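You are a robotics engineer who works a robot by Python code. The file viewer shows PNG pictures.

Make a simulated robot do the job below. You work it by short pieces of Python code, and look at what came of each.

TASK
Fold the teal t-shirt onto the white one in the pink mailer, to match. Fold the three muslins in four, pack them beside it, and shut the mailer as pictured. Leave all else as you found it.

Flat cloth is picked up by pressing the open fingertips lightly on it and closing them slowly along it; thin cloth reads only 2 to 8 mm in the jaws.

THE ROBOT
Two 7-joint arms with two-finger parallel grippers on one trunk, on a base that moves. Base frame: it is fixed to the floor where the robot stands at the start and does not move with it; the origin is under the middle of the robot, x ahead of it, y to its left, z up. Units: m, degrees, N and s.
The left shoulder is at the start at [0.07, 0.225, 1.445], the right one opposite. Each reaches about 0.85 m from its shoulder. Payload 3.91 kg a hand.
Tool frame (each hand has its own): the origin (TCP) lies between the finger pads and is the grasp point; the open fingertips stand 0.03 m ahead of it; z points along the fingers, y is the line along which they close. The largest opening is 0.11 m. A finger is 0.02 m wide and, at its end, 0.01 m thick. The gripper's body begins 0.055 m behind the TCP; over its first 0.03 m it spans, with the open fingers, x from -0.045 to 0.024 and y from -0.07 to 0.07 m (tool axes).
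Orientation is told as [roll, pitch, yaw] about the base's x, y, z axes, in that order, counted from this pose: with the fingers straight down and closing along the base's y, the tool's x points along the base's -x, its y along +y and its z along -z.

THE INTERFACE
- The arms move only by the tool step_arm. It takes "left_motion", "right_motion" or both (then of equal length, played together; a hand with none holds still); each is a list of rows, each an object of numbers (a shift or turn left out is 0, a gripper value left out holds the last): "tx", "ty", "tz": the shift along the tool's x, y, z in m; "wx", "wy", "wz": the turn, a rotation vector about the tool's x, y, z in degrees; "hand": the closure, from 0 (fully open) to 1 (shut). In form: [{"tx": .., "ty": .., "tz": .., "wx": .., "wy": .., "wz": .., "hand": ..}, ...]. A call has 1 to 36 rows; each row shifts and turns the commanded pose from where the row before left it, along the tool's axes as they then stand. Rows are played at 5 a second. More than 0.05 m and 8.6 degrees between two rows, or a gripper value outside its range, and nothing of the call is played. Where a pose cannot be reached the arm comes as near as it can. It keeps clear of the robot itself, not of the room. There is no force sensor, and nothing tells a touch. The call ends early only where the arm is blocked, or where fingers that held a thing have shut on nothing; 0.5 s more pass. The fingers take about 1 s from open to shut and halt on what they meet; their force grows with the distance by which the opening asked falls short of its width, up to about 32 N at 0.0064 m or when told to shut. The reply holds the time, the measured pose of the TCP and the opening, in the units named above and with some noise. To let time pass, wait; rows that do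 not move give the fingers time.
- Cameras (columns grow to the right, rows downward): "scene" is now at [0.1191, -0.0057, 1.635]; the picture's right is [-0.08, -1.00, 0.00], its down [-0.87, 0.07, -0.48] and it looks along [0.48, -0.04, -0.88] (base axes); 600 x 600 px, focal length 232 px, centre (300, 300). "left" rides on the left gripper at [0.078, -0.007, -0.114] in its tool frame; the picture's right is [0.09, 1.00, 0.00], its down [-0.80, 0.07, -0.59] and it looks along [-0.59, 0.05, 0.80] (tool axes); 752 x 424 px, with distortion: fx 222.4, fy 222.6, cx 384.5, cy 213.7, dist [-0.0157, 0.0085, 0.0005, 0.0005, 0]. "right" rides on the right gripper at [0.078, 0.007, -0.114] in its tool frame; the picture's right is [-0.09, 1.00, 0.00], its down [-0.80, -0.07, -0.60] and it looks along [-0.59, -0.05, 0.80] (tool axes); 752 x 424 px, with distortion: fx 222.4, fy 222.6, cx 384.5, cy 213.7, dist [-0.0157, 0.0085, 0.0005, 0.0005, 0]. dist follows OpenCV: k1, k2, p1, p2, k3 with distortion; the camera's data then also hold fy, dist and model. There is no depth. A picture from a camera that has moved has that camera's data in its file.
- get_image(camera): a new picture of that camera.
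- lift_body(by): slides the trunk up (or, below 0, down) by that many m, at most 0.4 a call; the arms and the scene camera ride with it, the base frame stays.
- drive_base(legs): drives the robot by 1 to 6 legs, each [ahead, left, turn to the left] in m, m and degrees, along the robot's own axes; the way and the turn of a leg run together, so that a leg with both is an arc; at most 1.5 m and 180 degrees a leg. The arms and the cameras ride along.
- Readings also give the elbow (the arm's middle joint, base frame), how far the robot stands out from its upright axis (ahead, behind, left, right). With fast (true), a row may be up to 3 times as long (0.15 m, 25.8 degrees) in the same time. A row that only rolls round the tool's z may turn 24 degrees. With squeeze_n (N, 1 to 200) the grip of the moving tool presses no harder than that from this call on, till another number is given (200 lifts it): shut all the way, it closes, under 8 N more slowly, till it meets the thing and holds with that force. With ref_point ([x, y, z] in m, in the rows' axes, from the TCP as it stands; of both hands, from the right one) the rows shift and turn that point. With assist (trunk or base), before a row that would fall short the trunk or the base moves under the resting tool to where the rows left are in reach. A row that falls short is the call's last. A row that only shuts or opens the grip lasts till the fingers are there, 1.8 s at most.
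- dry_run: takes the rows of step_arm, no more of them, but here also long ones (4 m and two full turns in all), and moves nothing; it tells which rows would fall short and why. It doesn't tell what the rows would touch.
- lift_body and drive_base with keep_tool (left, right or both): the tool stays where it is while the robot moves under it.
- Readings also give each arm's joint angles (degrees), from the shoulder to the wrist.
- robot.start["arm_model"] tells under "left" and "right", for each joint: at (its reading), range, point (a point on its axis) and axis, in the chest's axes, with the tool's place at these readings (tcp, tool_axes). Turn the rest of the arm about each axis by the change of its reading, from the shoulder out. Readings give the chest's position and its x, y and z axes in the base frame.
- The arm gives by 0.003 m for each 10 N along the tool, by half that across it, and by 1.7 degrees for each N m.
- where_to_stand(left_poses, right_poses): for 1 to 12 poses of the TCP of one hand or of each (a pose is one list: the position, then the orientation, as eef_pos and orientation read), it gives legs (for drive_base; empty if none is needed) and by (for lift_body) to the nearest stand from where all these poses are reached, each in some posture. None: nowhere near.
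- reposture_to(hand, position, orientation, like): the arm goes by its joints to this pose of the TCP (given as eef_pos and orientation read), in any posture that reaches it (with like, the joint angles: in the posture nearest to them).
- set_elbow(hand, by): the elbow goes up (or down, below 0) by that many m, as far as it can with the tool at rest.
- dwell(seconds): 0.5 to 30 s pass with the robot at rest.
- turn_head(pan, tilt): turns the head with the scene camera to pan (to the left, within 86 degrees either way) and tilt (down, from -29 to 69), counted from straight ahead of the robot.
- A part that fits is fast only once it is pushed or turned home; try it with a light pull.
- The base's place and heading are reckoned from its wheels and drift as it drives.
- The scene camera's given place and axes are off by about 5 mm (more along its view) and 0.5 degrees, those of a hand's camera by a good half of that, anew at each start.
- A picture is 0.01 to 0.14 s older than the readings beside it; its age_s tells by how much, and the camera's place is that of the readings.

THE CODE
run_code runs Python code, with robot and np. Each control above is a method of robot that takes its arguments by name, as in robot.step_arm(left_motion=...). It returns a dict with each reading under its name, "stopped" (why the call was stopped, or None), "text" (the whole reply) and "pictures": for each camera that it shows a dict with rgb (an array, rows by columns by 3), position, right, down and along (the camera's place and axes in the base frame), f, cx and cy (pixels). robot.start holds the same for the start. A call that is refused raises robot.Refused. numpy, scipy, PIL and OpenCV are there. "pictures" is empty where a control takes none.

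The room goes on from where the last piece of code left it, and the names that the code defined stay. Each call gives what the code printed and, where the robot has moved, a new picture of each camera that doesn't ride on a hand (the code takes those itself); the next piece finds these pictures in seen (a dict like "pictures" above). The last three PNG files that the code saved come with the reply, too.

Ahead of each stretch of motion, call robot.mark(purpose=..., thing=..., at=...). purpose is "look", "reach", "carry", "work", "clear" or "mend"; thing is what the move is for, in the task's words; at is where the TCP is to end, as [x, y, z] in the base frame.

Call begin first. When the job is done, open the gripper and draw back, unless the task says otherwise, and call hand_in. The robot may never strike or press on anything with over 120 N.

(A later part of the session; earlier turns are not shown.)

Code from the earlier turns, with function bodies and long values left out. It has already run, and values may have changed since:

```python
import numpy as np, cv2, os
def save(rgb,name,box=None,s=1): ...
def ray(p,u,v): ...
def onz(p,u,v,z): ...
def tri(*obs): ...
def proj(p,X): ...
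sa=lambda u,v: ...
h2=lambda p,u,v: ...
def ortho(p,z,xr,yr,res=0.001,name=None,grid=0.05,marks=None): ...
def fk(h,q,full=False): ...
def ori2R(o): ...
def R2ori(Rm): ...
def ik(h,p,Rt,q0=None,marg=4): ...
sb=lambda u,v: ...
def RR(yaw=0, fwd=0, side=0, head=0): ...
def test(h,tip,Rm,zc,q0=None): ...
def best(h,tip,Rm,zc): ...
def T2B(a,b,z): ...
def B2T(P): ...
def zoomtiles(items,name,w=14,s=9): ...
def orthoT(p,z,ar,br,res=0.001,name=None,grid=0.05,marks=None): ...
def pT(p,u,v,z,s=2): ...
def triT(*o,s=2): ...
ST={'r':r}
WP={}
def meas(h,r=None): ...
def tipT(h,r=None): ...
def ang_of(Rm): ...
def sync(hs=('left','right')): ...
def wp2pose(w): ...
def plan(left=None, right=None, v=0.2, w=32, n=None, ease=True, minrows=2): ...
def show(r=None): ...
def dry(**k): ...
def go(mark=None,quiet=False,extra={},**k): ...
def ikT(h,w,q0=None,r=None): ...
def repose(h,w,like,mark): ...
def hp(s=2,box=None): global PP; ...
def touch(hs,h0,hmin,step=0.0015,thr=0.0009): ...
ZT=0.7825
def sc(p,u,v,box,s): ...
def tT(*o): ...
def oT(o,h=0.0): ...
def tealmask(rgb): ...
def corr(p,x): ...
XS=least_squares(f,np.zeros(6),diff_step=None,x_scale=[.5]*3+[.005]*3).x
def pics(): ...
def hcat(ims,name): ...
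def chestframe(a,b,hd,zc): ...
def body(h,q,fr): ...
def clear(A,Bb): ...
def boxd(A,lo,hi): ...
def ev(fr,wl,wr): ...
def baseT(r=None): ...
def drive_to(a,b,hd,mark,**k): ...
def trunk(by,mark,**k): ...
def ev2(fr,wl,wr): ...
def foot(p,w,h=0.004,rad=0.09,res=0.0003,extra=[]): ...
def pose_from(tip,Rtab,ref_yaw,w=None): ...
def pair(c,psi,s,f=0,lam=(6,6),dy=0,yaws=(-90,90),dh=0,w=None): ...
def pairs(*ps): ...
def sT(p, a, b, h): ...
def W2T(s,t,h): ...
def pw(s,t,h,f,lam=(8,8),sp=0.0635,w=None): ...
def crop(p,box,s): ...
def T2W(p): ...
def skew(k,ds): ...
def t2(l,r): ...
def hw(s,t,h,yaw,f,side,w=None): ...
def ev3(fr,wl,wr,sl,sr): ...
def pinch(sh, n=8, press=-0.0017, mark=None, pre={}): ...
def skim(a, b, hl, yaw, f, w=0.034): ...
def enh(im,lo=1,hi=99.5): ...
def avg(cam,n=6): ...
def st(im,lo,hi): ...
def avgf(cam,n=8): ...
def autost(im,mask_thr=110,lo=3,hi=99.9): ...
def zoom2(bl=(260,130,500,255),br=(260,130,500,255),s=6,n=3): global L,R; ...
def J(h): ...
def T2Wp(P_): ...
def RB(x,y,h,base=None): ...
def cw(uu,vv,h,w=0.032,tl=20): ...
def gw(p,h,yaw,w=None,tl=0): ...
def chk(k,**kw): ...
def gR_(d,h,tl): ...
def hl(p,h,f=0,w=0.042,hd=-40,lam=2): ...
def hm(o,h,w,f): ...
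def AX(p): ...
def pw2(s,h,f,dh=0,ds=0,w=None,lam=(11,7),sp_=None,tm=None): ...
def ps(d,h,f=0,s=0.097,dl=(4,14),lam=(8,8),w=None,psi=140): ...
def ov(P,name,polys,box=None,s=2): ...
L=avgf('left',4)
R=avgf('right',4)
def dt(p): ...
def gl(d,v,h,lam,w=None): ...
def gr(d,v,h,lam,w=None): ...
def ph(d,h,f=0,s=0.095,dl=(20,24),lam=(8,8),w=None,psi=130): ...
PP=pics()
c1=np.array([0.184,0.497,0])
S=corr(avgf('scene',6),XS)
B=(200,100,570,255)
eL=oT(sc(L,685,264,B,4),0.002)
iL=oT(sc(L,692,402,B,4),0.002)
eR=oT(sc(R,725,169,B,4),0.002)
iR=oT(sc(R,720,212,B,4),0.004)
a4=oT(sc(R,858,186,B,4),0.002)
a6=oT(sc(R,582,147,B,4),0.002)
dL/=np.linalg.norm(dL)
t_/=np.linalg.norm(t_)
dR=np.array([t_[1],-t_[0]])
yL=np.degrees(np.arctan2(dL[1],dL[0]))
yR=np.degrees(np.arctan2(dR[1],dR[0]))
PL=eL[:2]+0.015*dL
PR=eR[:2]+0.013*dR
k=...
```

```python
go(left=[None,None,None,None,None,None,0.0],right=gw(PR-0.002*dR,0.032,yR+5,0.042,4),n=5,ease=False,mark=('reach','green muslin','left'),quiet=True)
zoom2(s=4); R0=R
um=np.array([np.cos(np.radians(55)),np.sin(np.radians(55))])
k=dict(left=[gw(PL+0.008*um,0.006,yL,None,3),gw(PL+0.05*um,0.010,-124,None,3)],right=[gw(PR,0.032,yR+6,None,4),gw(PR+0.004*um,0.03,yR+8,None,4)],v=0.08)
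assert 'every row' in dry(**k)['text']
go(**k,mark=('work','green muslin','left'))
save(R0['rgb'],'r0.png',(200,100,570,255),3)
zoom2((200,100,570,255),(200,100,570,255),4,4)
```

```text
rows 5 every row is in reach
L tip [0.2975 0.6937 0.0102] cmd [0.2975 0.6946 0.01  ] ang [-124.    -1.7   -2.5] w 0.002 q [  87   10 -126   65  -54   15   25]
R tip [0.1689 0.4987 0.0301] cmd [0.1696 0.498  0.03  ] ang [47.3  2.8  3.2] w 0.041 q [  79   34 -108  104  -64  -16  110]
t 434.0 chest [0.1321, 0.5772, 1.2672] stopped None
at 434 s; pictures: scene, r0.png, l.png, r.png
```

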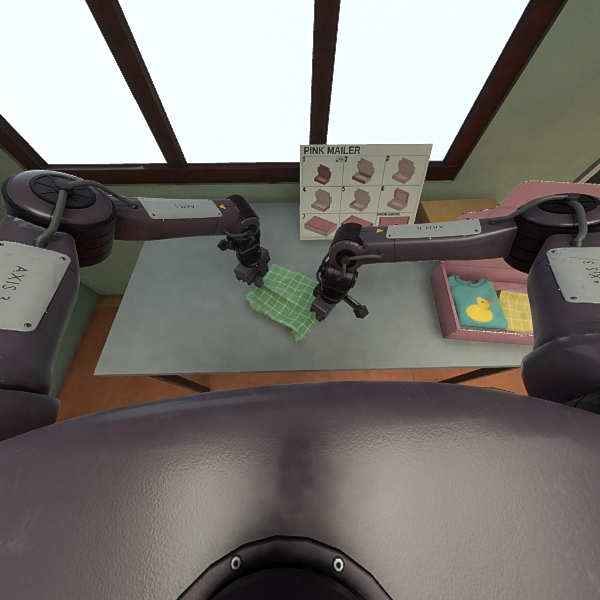

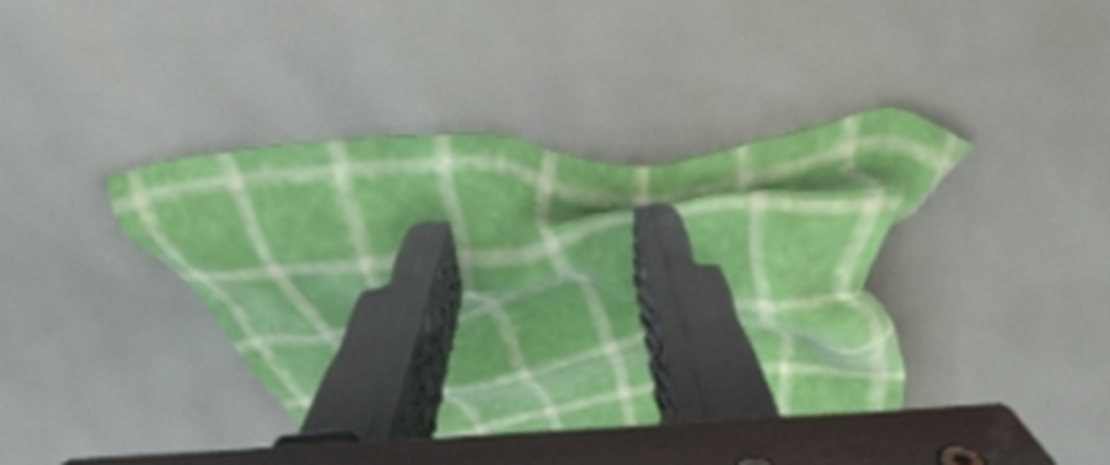

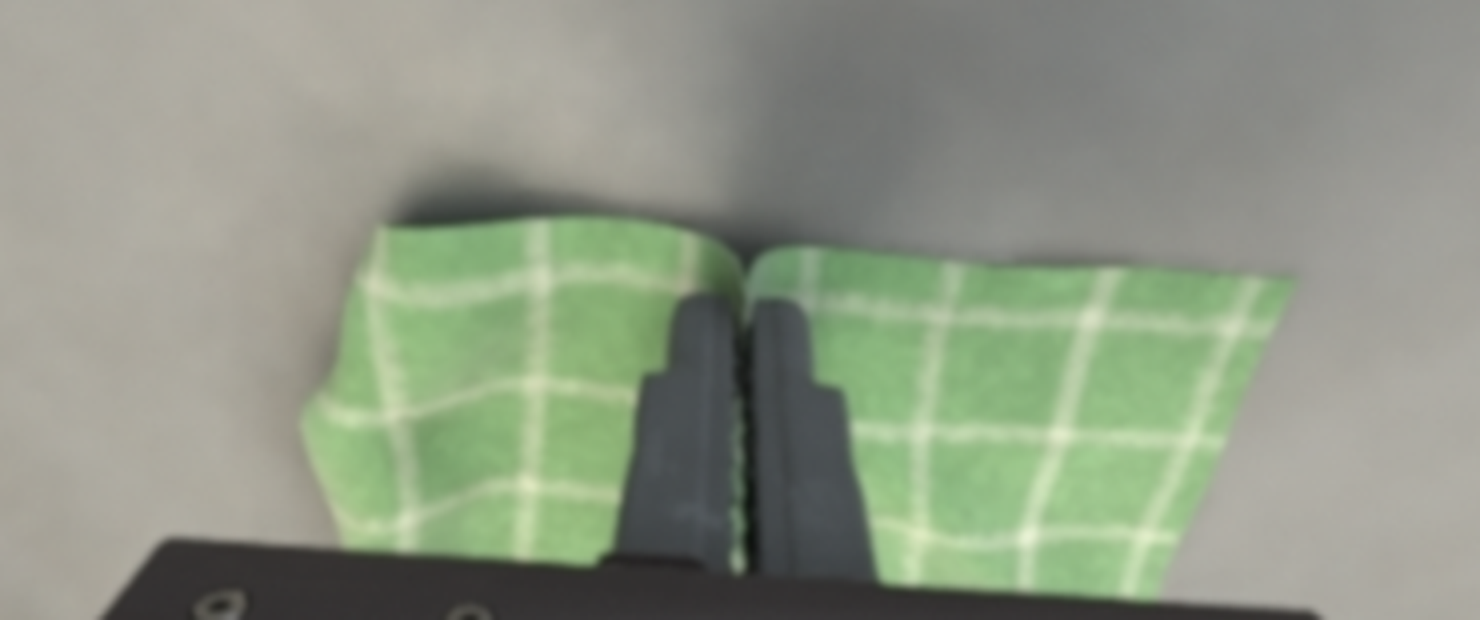

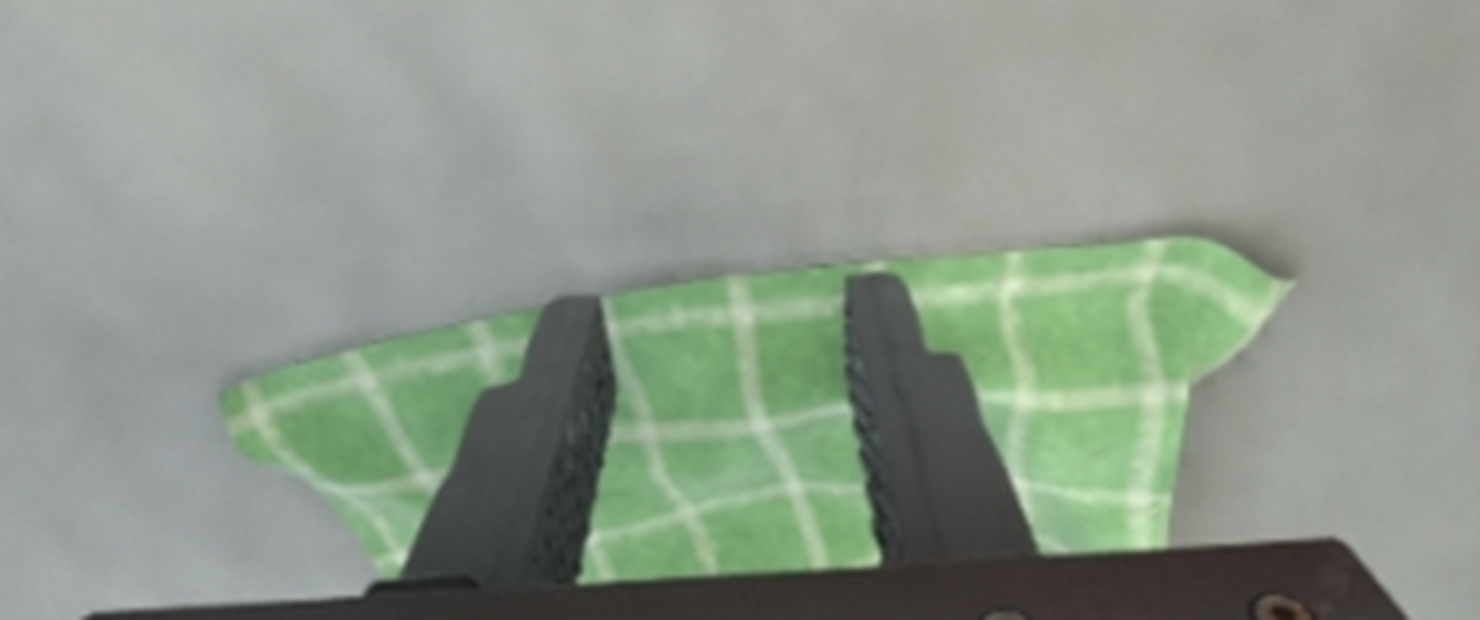

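```python
eR=oT(sc(R,737,279,B,4),0.002); a4=oT(sc(R,872,264,B,4),0.002); a6=oT(sc(R,600,298,B,4),0.002)
t_=(a4-a6)[:2]; t_/=np.linalg.norm(t_); dR=np.array([t_[1],-t_[0]]); yR=np.degrees(np.arctan2(dR[1],dR[0])); PR=eR[:2]+0.013*dR
print(eR,yR,PR,np.linalg.norm(PR-WP['left'][:2]))
k=dict(right=[gw(PR-0.002*dR,0.014,yR,0.042,4),gw(PR,-0.0028,yR,0.042,2)],v=0.06)
assert 'every row' in dry(**k)['text']
go(**k,mark=('reach','green muslin','right'))
zoom2(s=5)
```

```text
[0.1723 0.5021 0.002 ] 50.13087993255936 [0.18063347 0.51207764] 0.21672486163822796
rows 5 every row is in reach
L tip [0.2973 0.6938 0.0103] cmd [0.2975 0.6946 0.01  ] ang [-124.    -1.6   -2.4] w 0.002 q [  87   10 -126   65  -54   15   25]
R tip [ 0.1806  0.5127 -0.0009] cmd [ 0.1806  0.5121 -0.0028] ang [50.   1.1  1.5] w 0.041 q [  76   28 -109   94  -63  -14  105]
t 435.2 chest [0.1318, 0.5776, 1.2674] stopped None
at 435 s; pictures: scene, l.png, r.png
```

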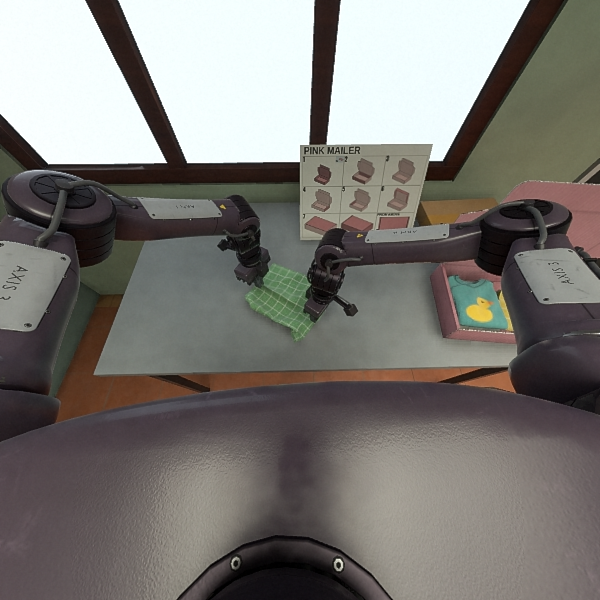

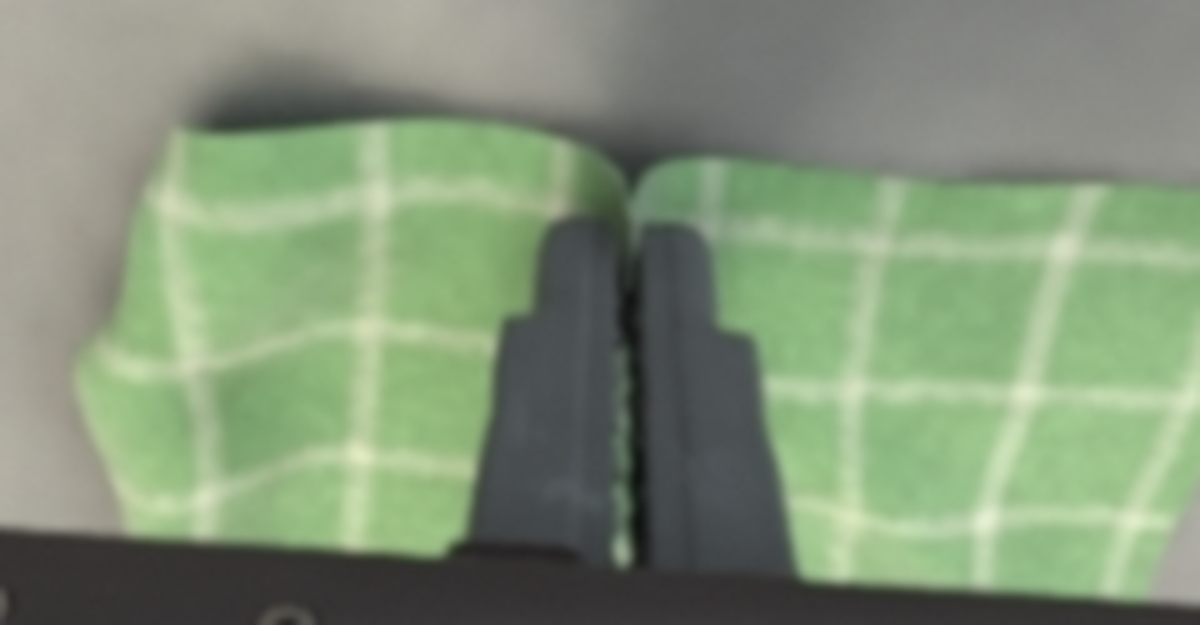

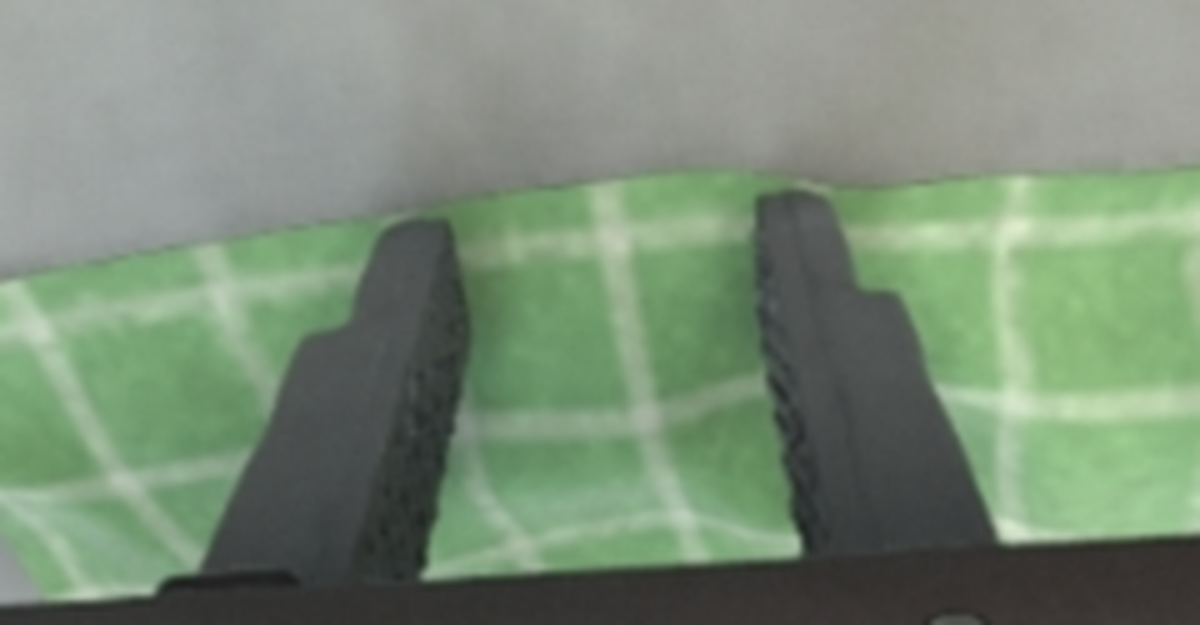

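```python
go(right=[None,None,None,None,None,None,0.0],n=5,ease=False,mark=('reach','green muslin','right'))
assert ST['r']['right_gripper_width']>0.001
c0=np.array([0.262,0.628,0])
k=pairs(pair((0.243,0.607,0.045),56,0.109,2,(4,4)),pair(c0+[0,0,0.16],51,0.111,8,(8,8)))
chk(k); assert 'every row' in dry(**k,v=0.14)['text']
go(**k,v=0.14,mark=('work','green muslin','left'))
hp(2); save(PP['scene']['rgb'],'s.png',(200,190,380,350),6)
```

```text
L tip [0.2972 0.6938 0.0101] cmd [0.2975 0.6946 0.01  ] ang [-124.    -1.6   -2.4] w 0.002 q [  87   10 -126   65  -54   15   25]
R tip [ 0.181  0.513 -0.001] cmd [ 0.1806  0.5121 -0.0028] ang [50.1  1.1  1.3] w 0.002 q [  76   27 -109   94  -64  -14  105]
t 438.1 chest [0.1315, 0.5775, 1.2672] stopped None
min clear 0.119 lid 0.127 (0, 0, 0.157, [104, 23, -121, 76, -57, 24, 17], [93, 28, -100, 112, -79, -12, 122])
rows 7 every row is in reach
L tip [0.3323 0.7138 0.1601] cmd [0.3319 0.7143 0.16  ] ang [-129.5    1.2  -11.2] w 0.002 q [ 104   24 -121   77  -58   23   17]
R tip [0.1924 0.5429 0.1597] cmd [0.1921 0.5417 0.16  ] ang [51.7 11.1  1.1] w 0.002 q [ 101   26 -109  113  -72   -8  124]
t 440.2 chest [0.1322, 0.5776, 1.2664] stopped None
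at 440 s; pictures: scene, l.png, r.png, s.png
```

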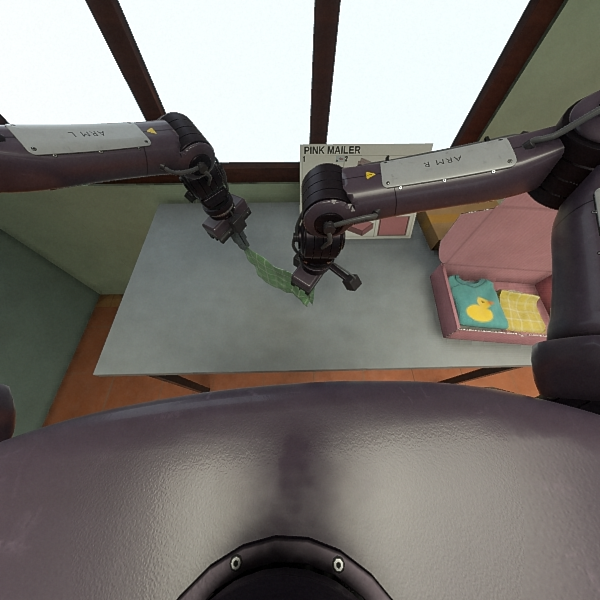

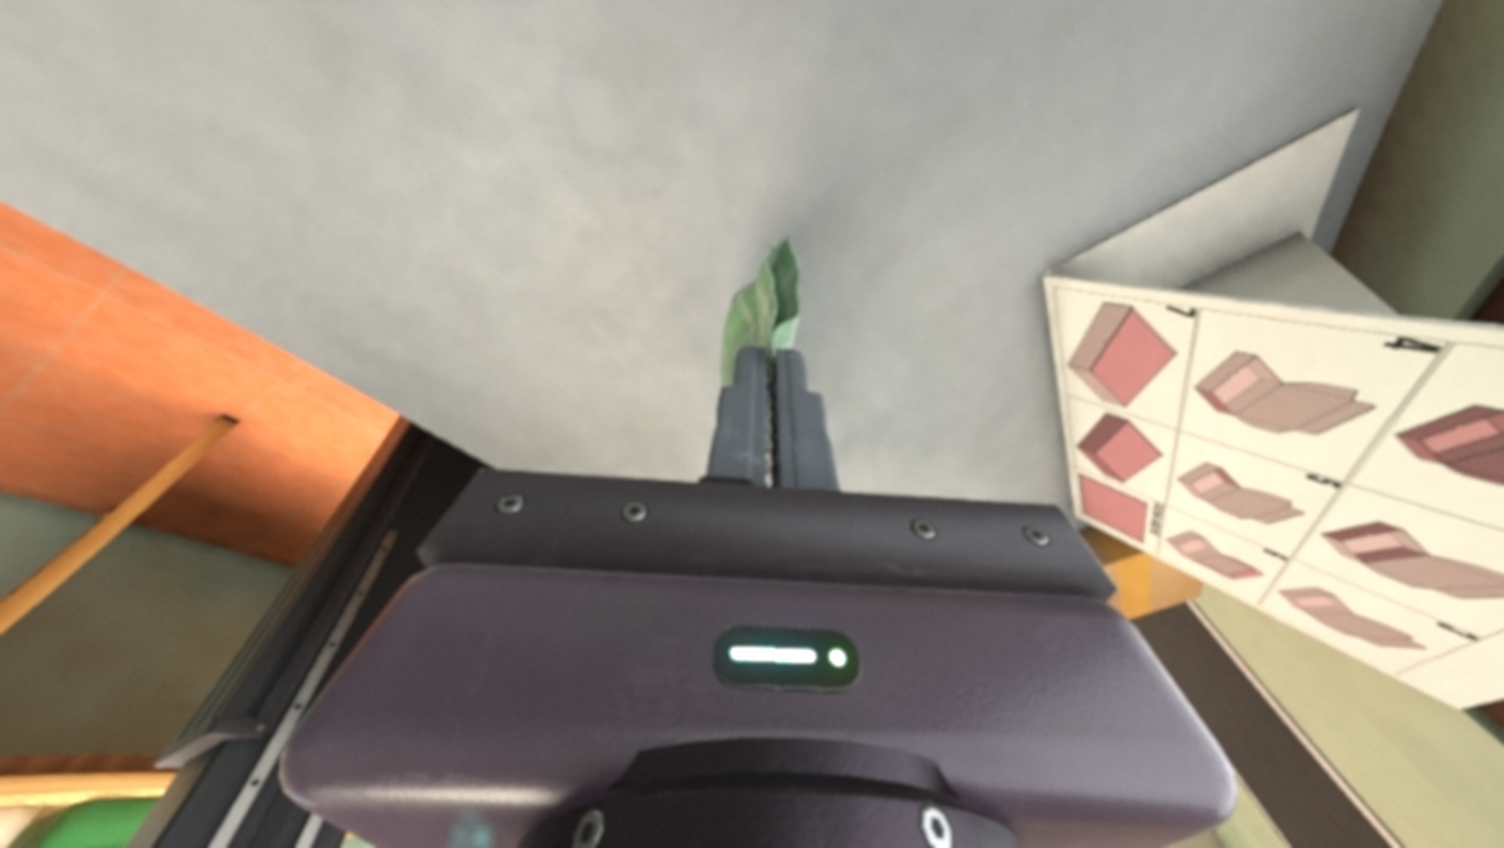

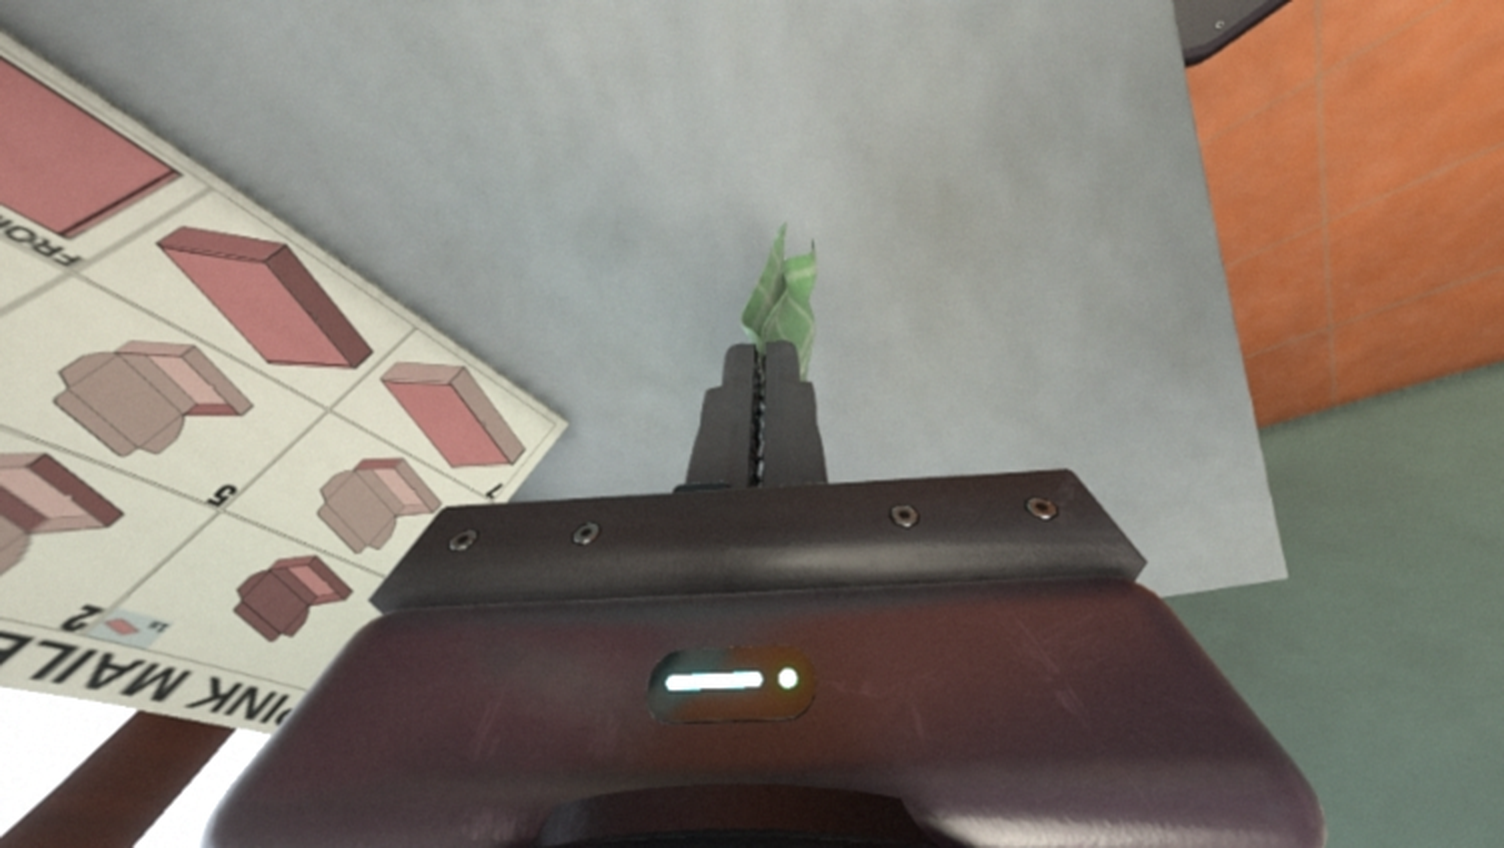

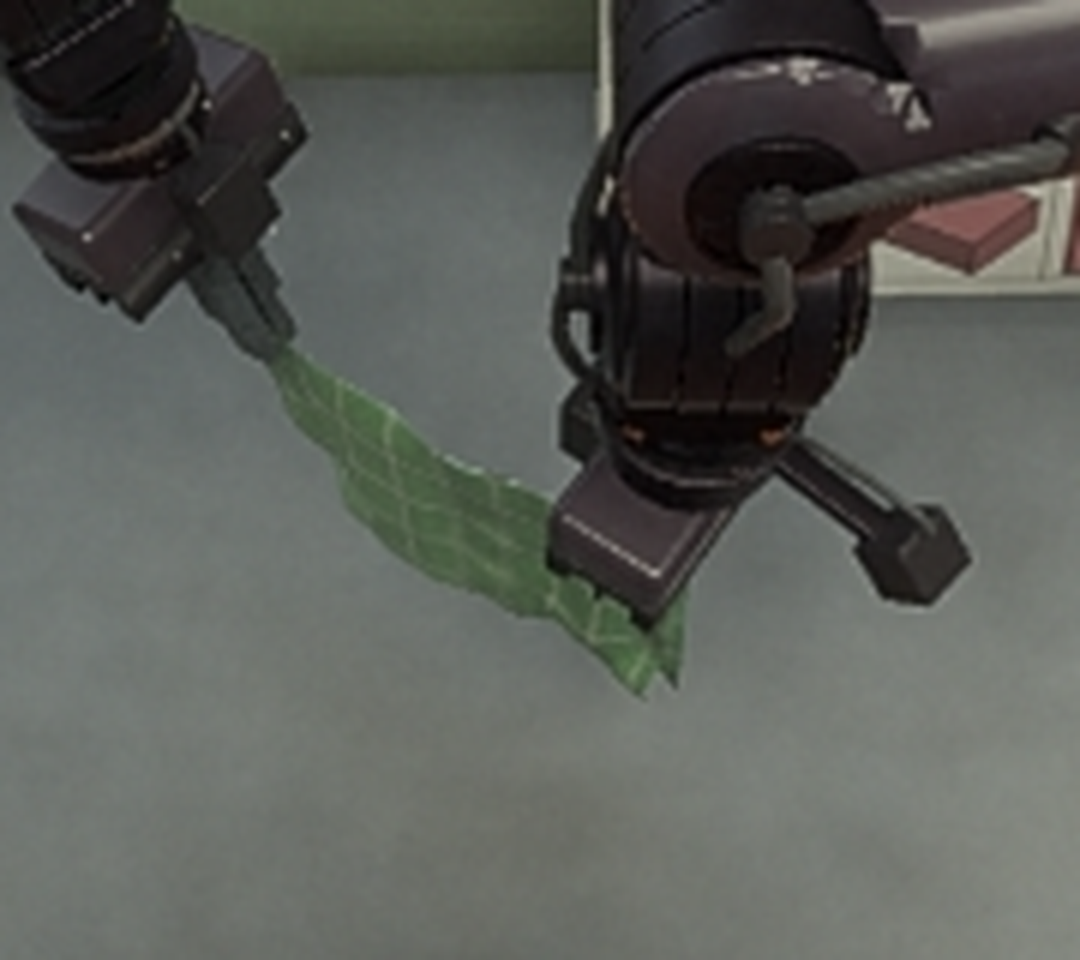

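```python
zoom2((345,105,425,205),(345,100,425,200),10,8)
S=corr(avgf('scene',10),XS); save(S['rgb'],'s.png',(235,240,325,315),13)
```

```text
at 442 s; pictures: l.png, r.png, s.png
```

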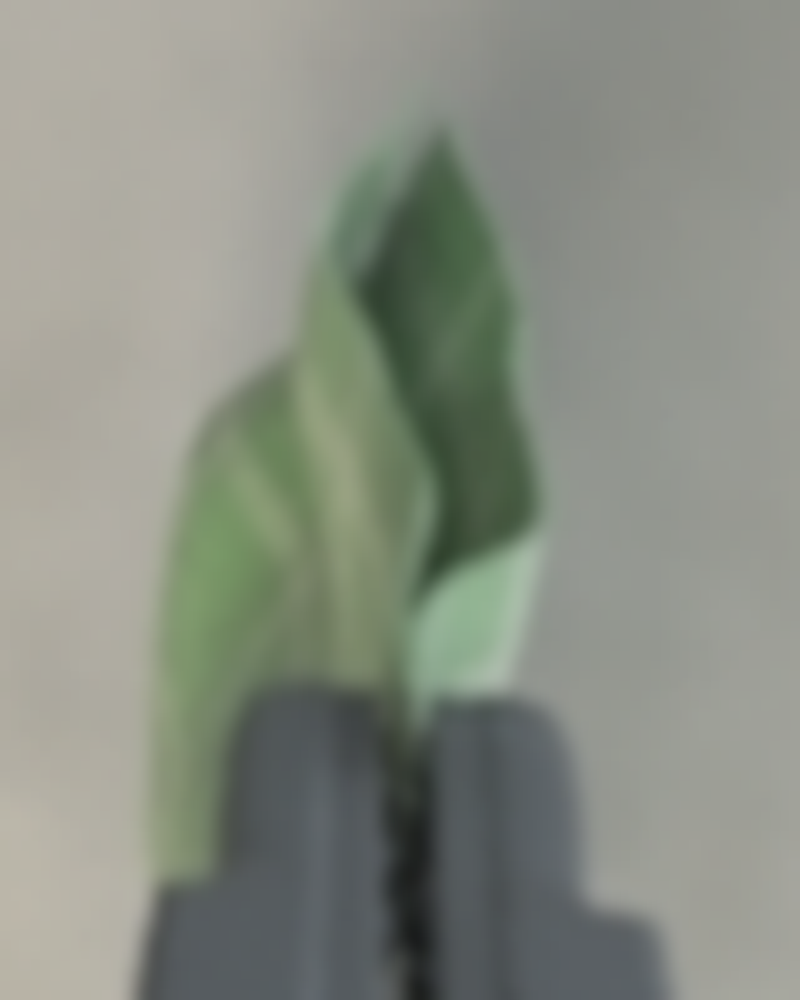

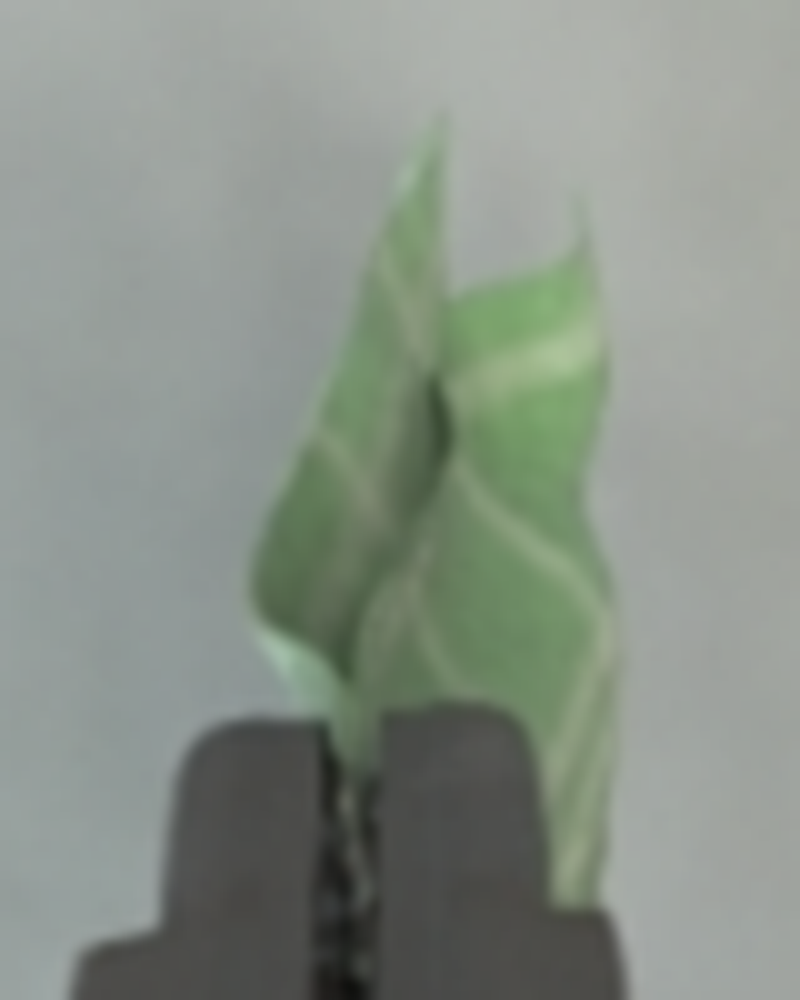

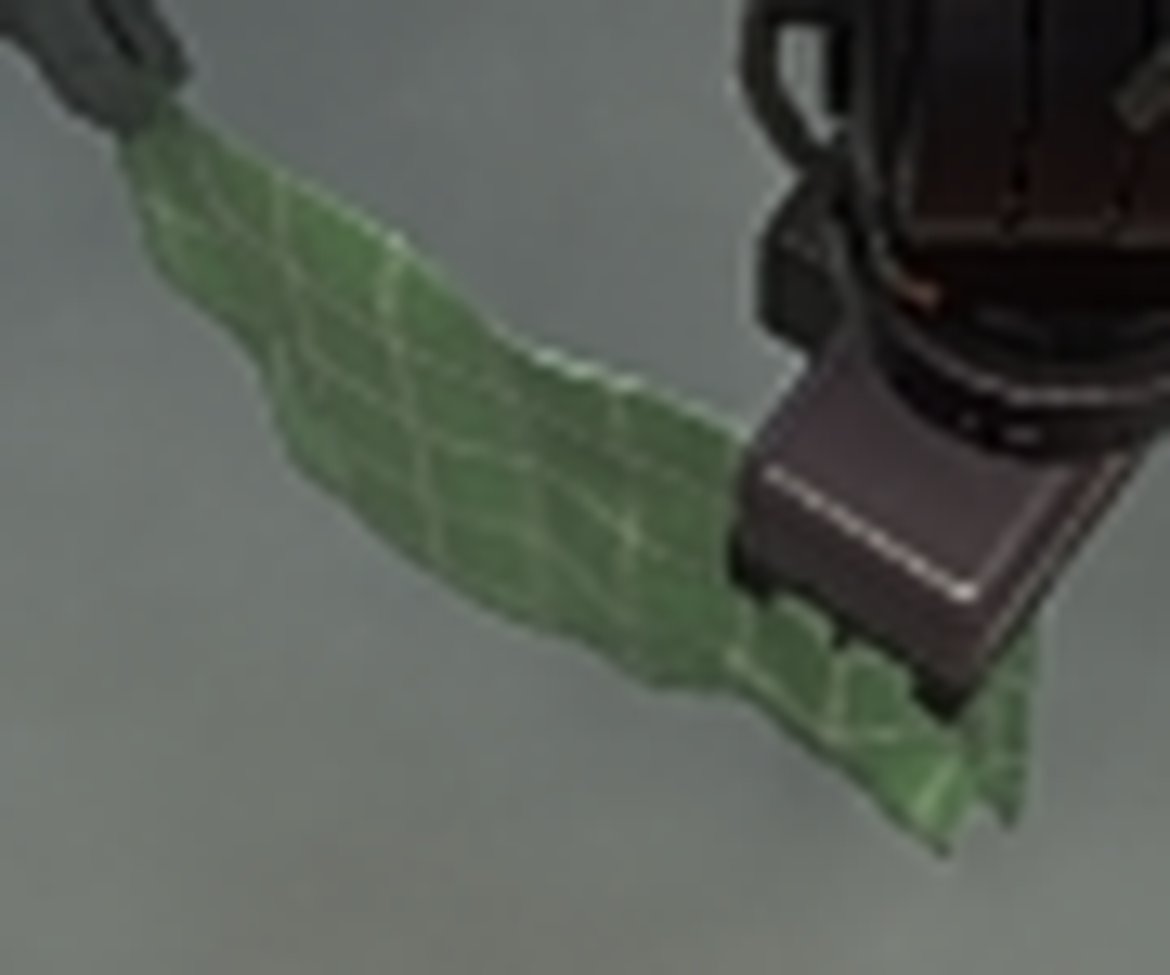

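```python
u141=np.array([np.cos(np.radians(141)),np.sin(np.radians(141)),0])
# f leans toward psi-90; the lay goes the other way, so the fingers point back along the trailing cloth
def pl(d,h,f,w=None,s=0.111): return pair(c0+d*u141+[0,0,h],51,s,f,(8,8),w=w)
prof=[(0.006,0.128,12),(0.046,0.088,15),(0.09,0.04,19),(0.122,0.012,22),(0.136,0.005,23)]
k=pairs(*[pl(*p) for p in prof])
chk(k); assert 'every row' in dry(**k,v=0.13)['text']
go(**k,v=0.13,mark=('work','green muslin','left'))
hp(2); orthoT(PP['scene'],ZT+0.004,(0.02,0.46),(0.46,0.92),0.0005,'o.png')
```

```text
min clear 0.149 lid 0.167 (0, 0, 0.149, [88, 53, -130, 100, -25, -2, 2], [79, -11, -123, 98, -78, -34, 154])
rows 10 every row is in reach
L tip [0.2261 0.7997 0.0049] cmd [0.2262 0.7999 0.005 ] ang [-128.1   13.1  -20.7] w 0.002 q [  82   55 -122  100  -29   -3   -1]
R tip [0.0865 0.6281 0.0043] cmd [0.0865 0.6273 0.005 ] ang [54.3 23.1 -7.7] w 0.002 q [  78  -11 -123   98  -79  -34  153]
t 444.6 chest [0.1311, 0.5789, 1.2668] stopped None
at 445 s; pictures: scene, l.png, r.png, o.png
```

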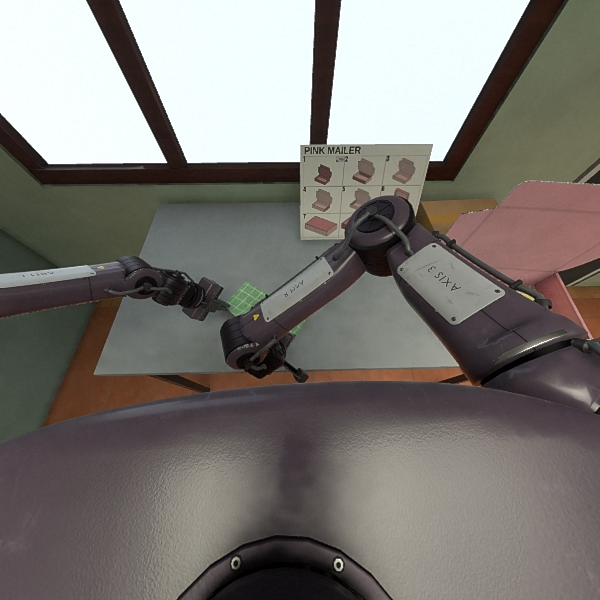

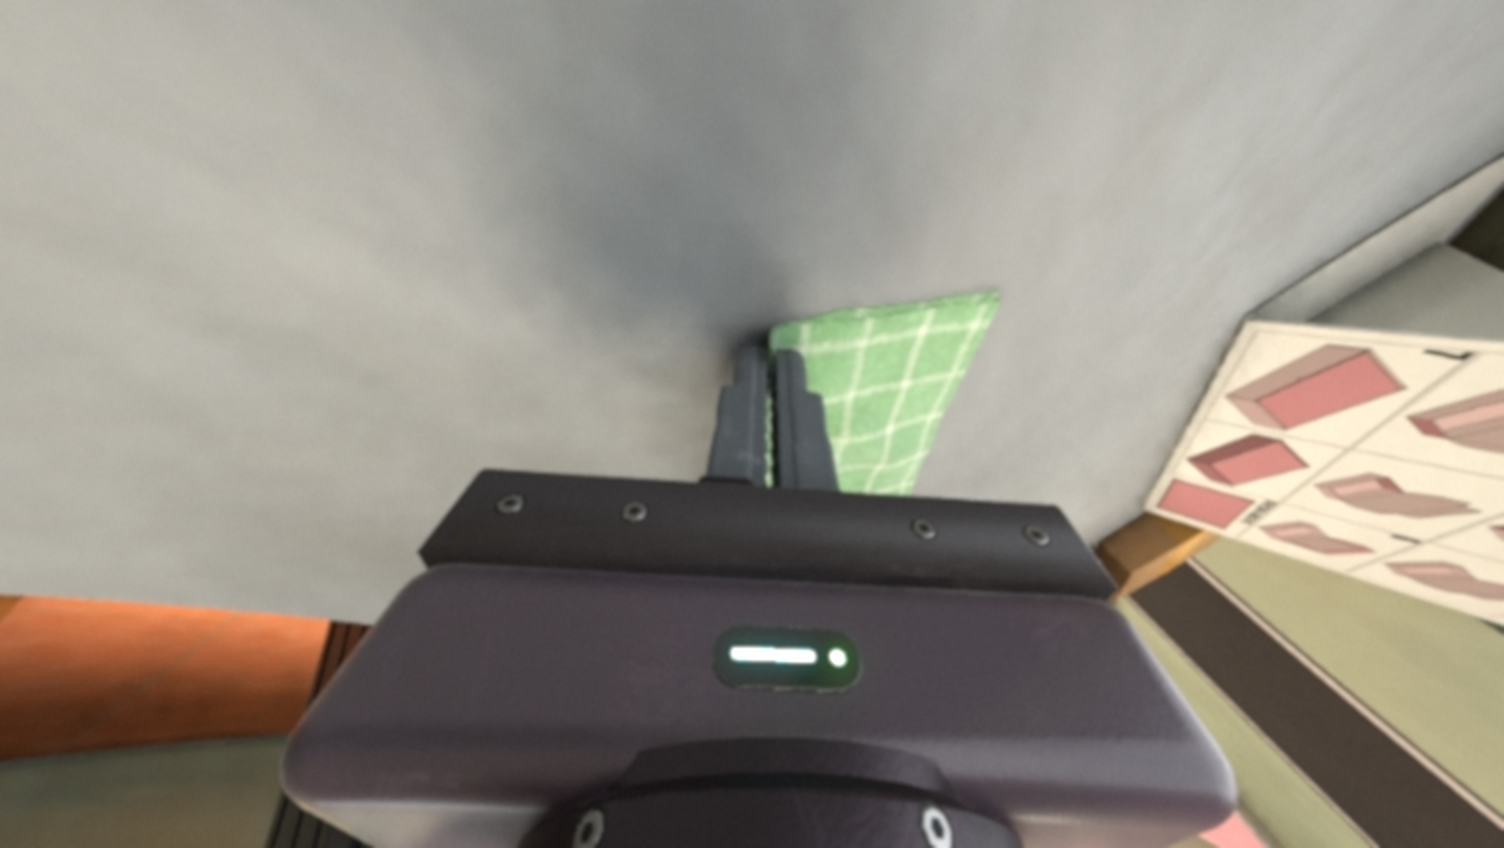

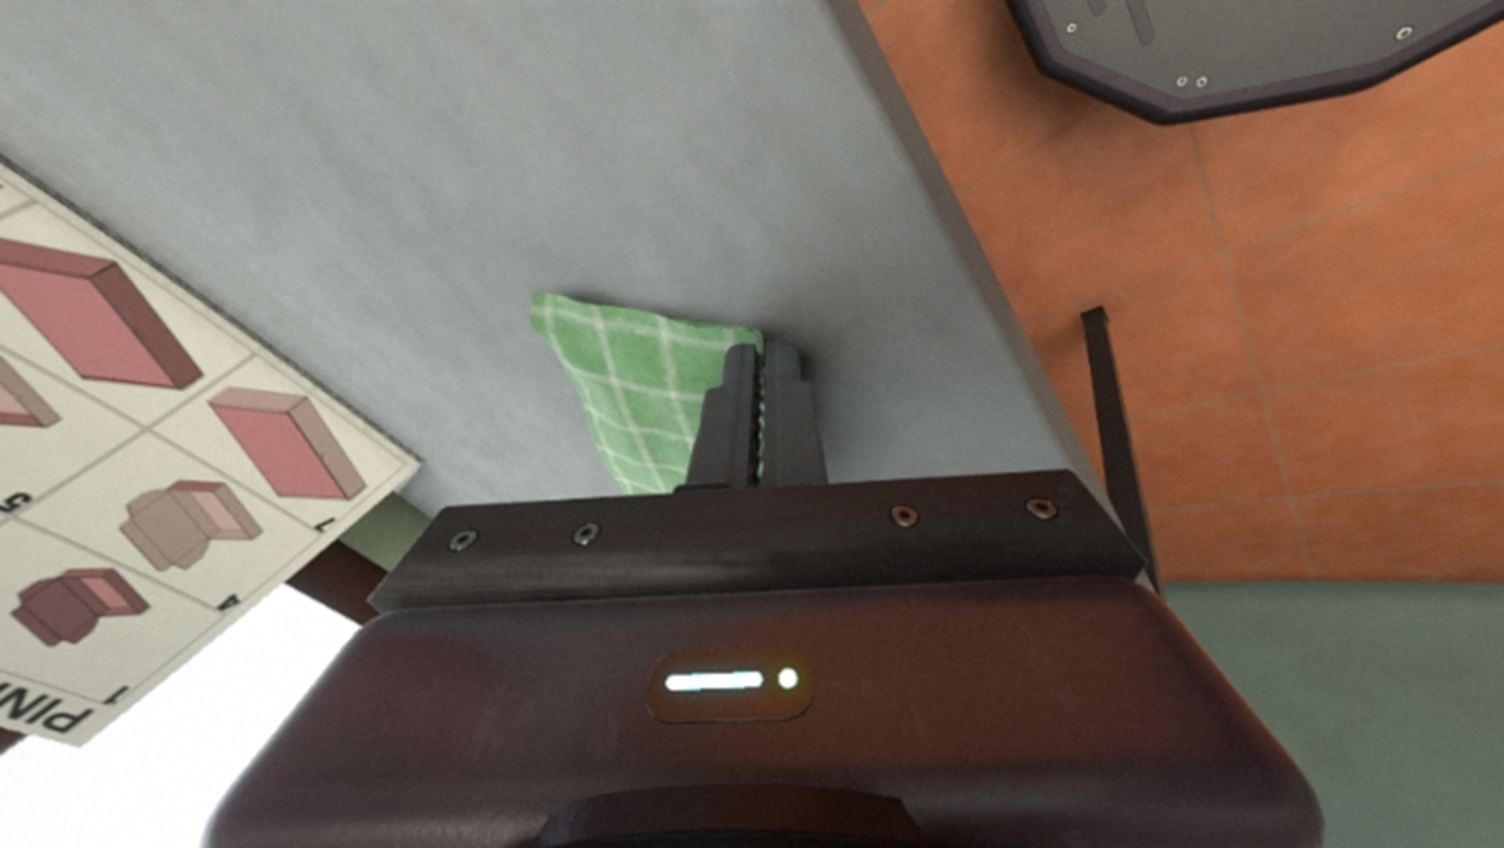

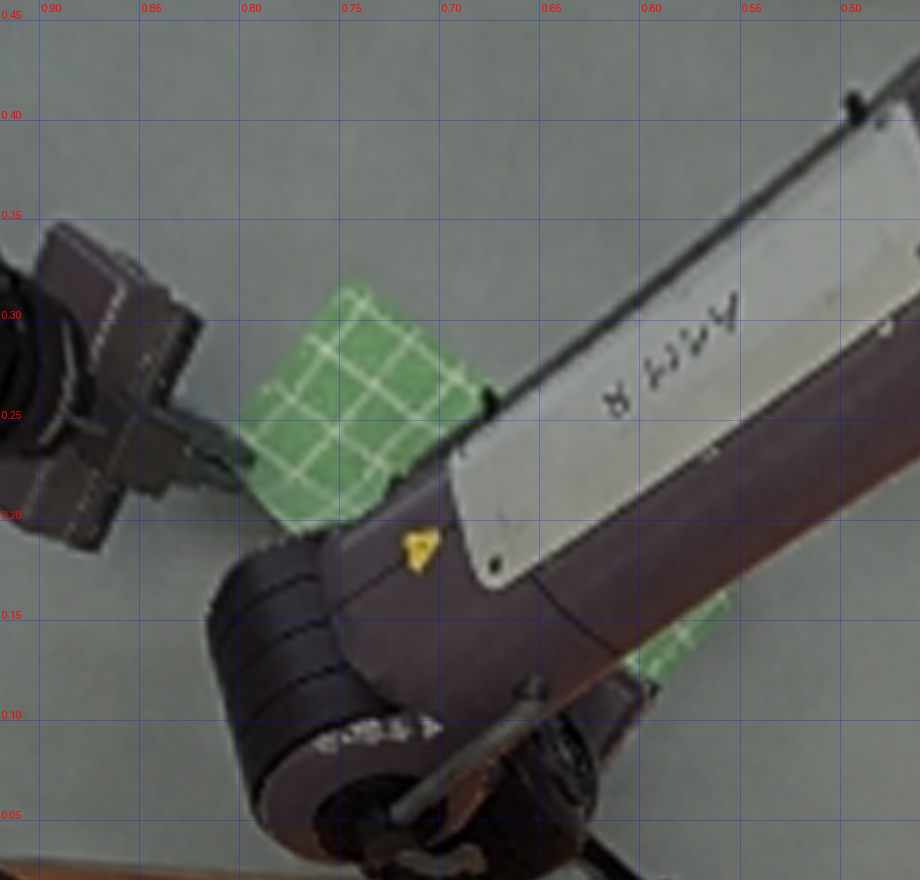

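```python
go(**pairs(pl(0.146,0.010,23,w=0.026)),n=2,ease=False,mark=('clear','green muslin','left'),quiet=True)
k=pairs(pl(0.155,0.04,18,w=0.036),pair(c0+0.115*u141+[0,0,0.058],80,0.10,8,(9,8),w=0.046),pair(c0+0.095*u141+[0,0,0.052],113,0.072,3,(11,7),w=0.052),pair(c0+0.086*u141+[0,0,0.038],141,0.047,0,(12,5),w=0.054))
chk(k); assert 'every row' in dry(**k,v=0.16,w=38)['text']
go(**k,v=0.16,w=38,mark=('reach','green muslin','left'))
zoom2((200,100,570,255),(200,100,570,255),4,4)
S=corr(avgf('scene',6),XS); orthoT(S,ZT+0.004,(0.02,0.40),(0.50,0.88),0.0004,'o.png',0.02)
```

```text
min clear 0.039 lid 0.152 (0, 0, 0.039, [77, 41, -107, 112, -58, -24, 115], [93, -6, -129, 70, -50, 20, 30])
rows 16 every row is in reach
L tip [0.1582 0.7117 0.0373] cmd [0.1586 0.7117 0.038 ] ang [-38.3   9.4  -7.4] w 0.0526 q [  77   41 -108  112  -58  -24  116]
R tip [0.231  0.6533 0.038 ] cmd [0.2317 0.6525 0.038 ] ang [141.   -4.1   2.9] w 0.053 q [  93   -6 -128   70  -52   20   30]
t 449.2 chest [0.1316, 0.5785, 1.2664] stopped None
at 449 s; pictures: scene, l.png, r.png, o.png
```

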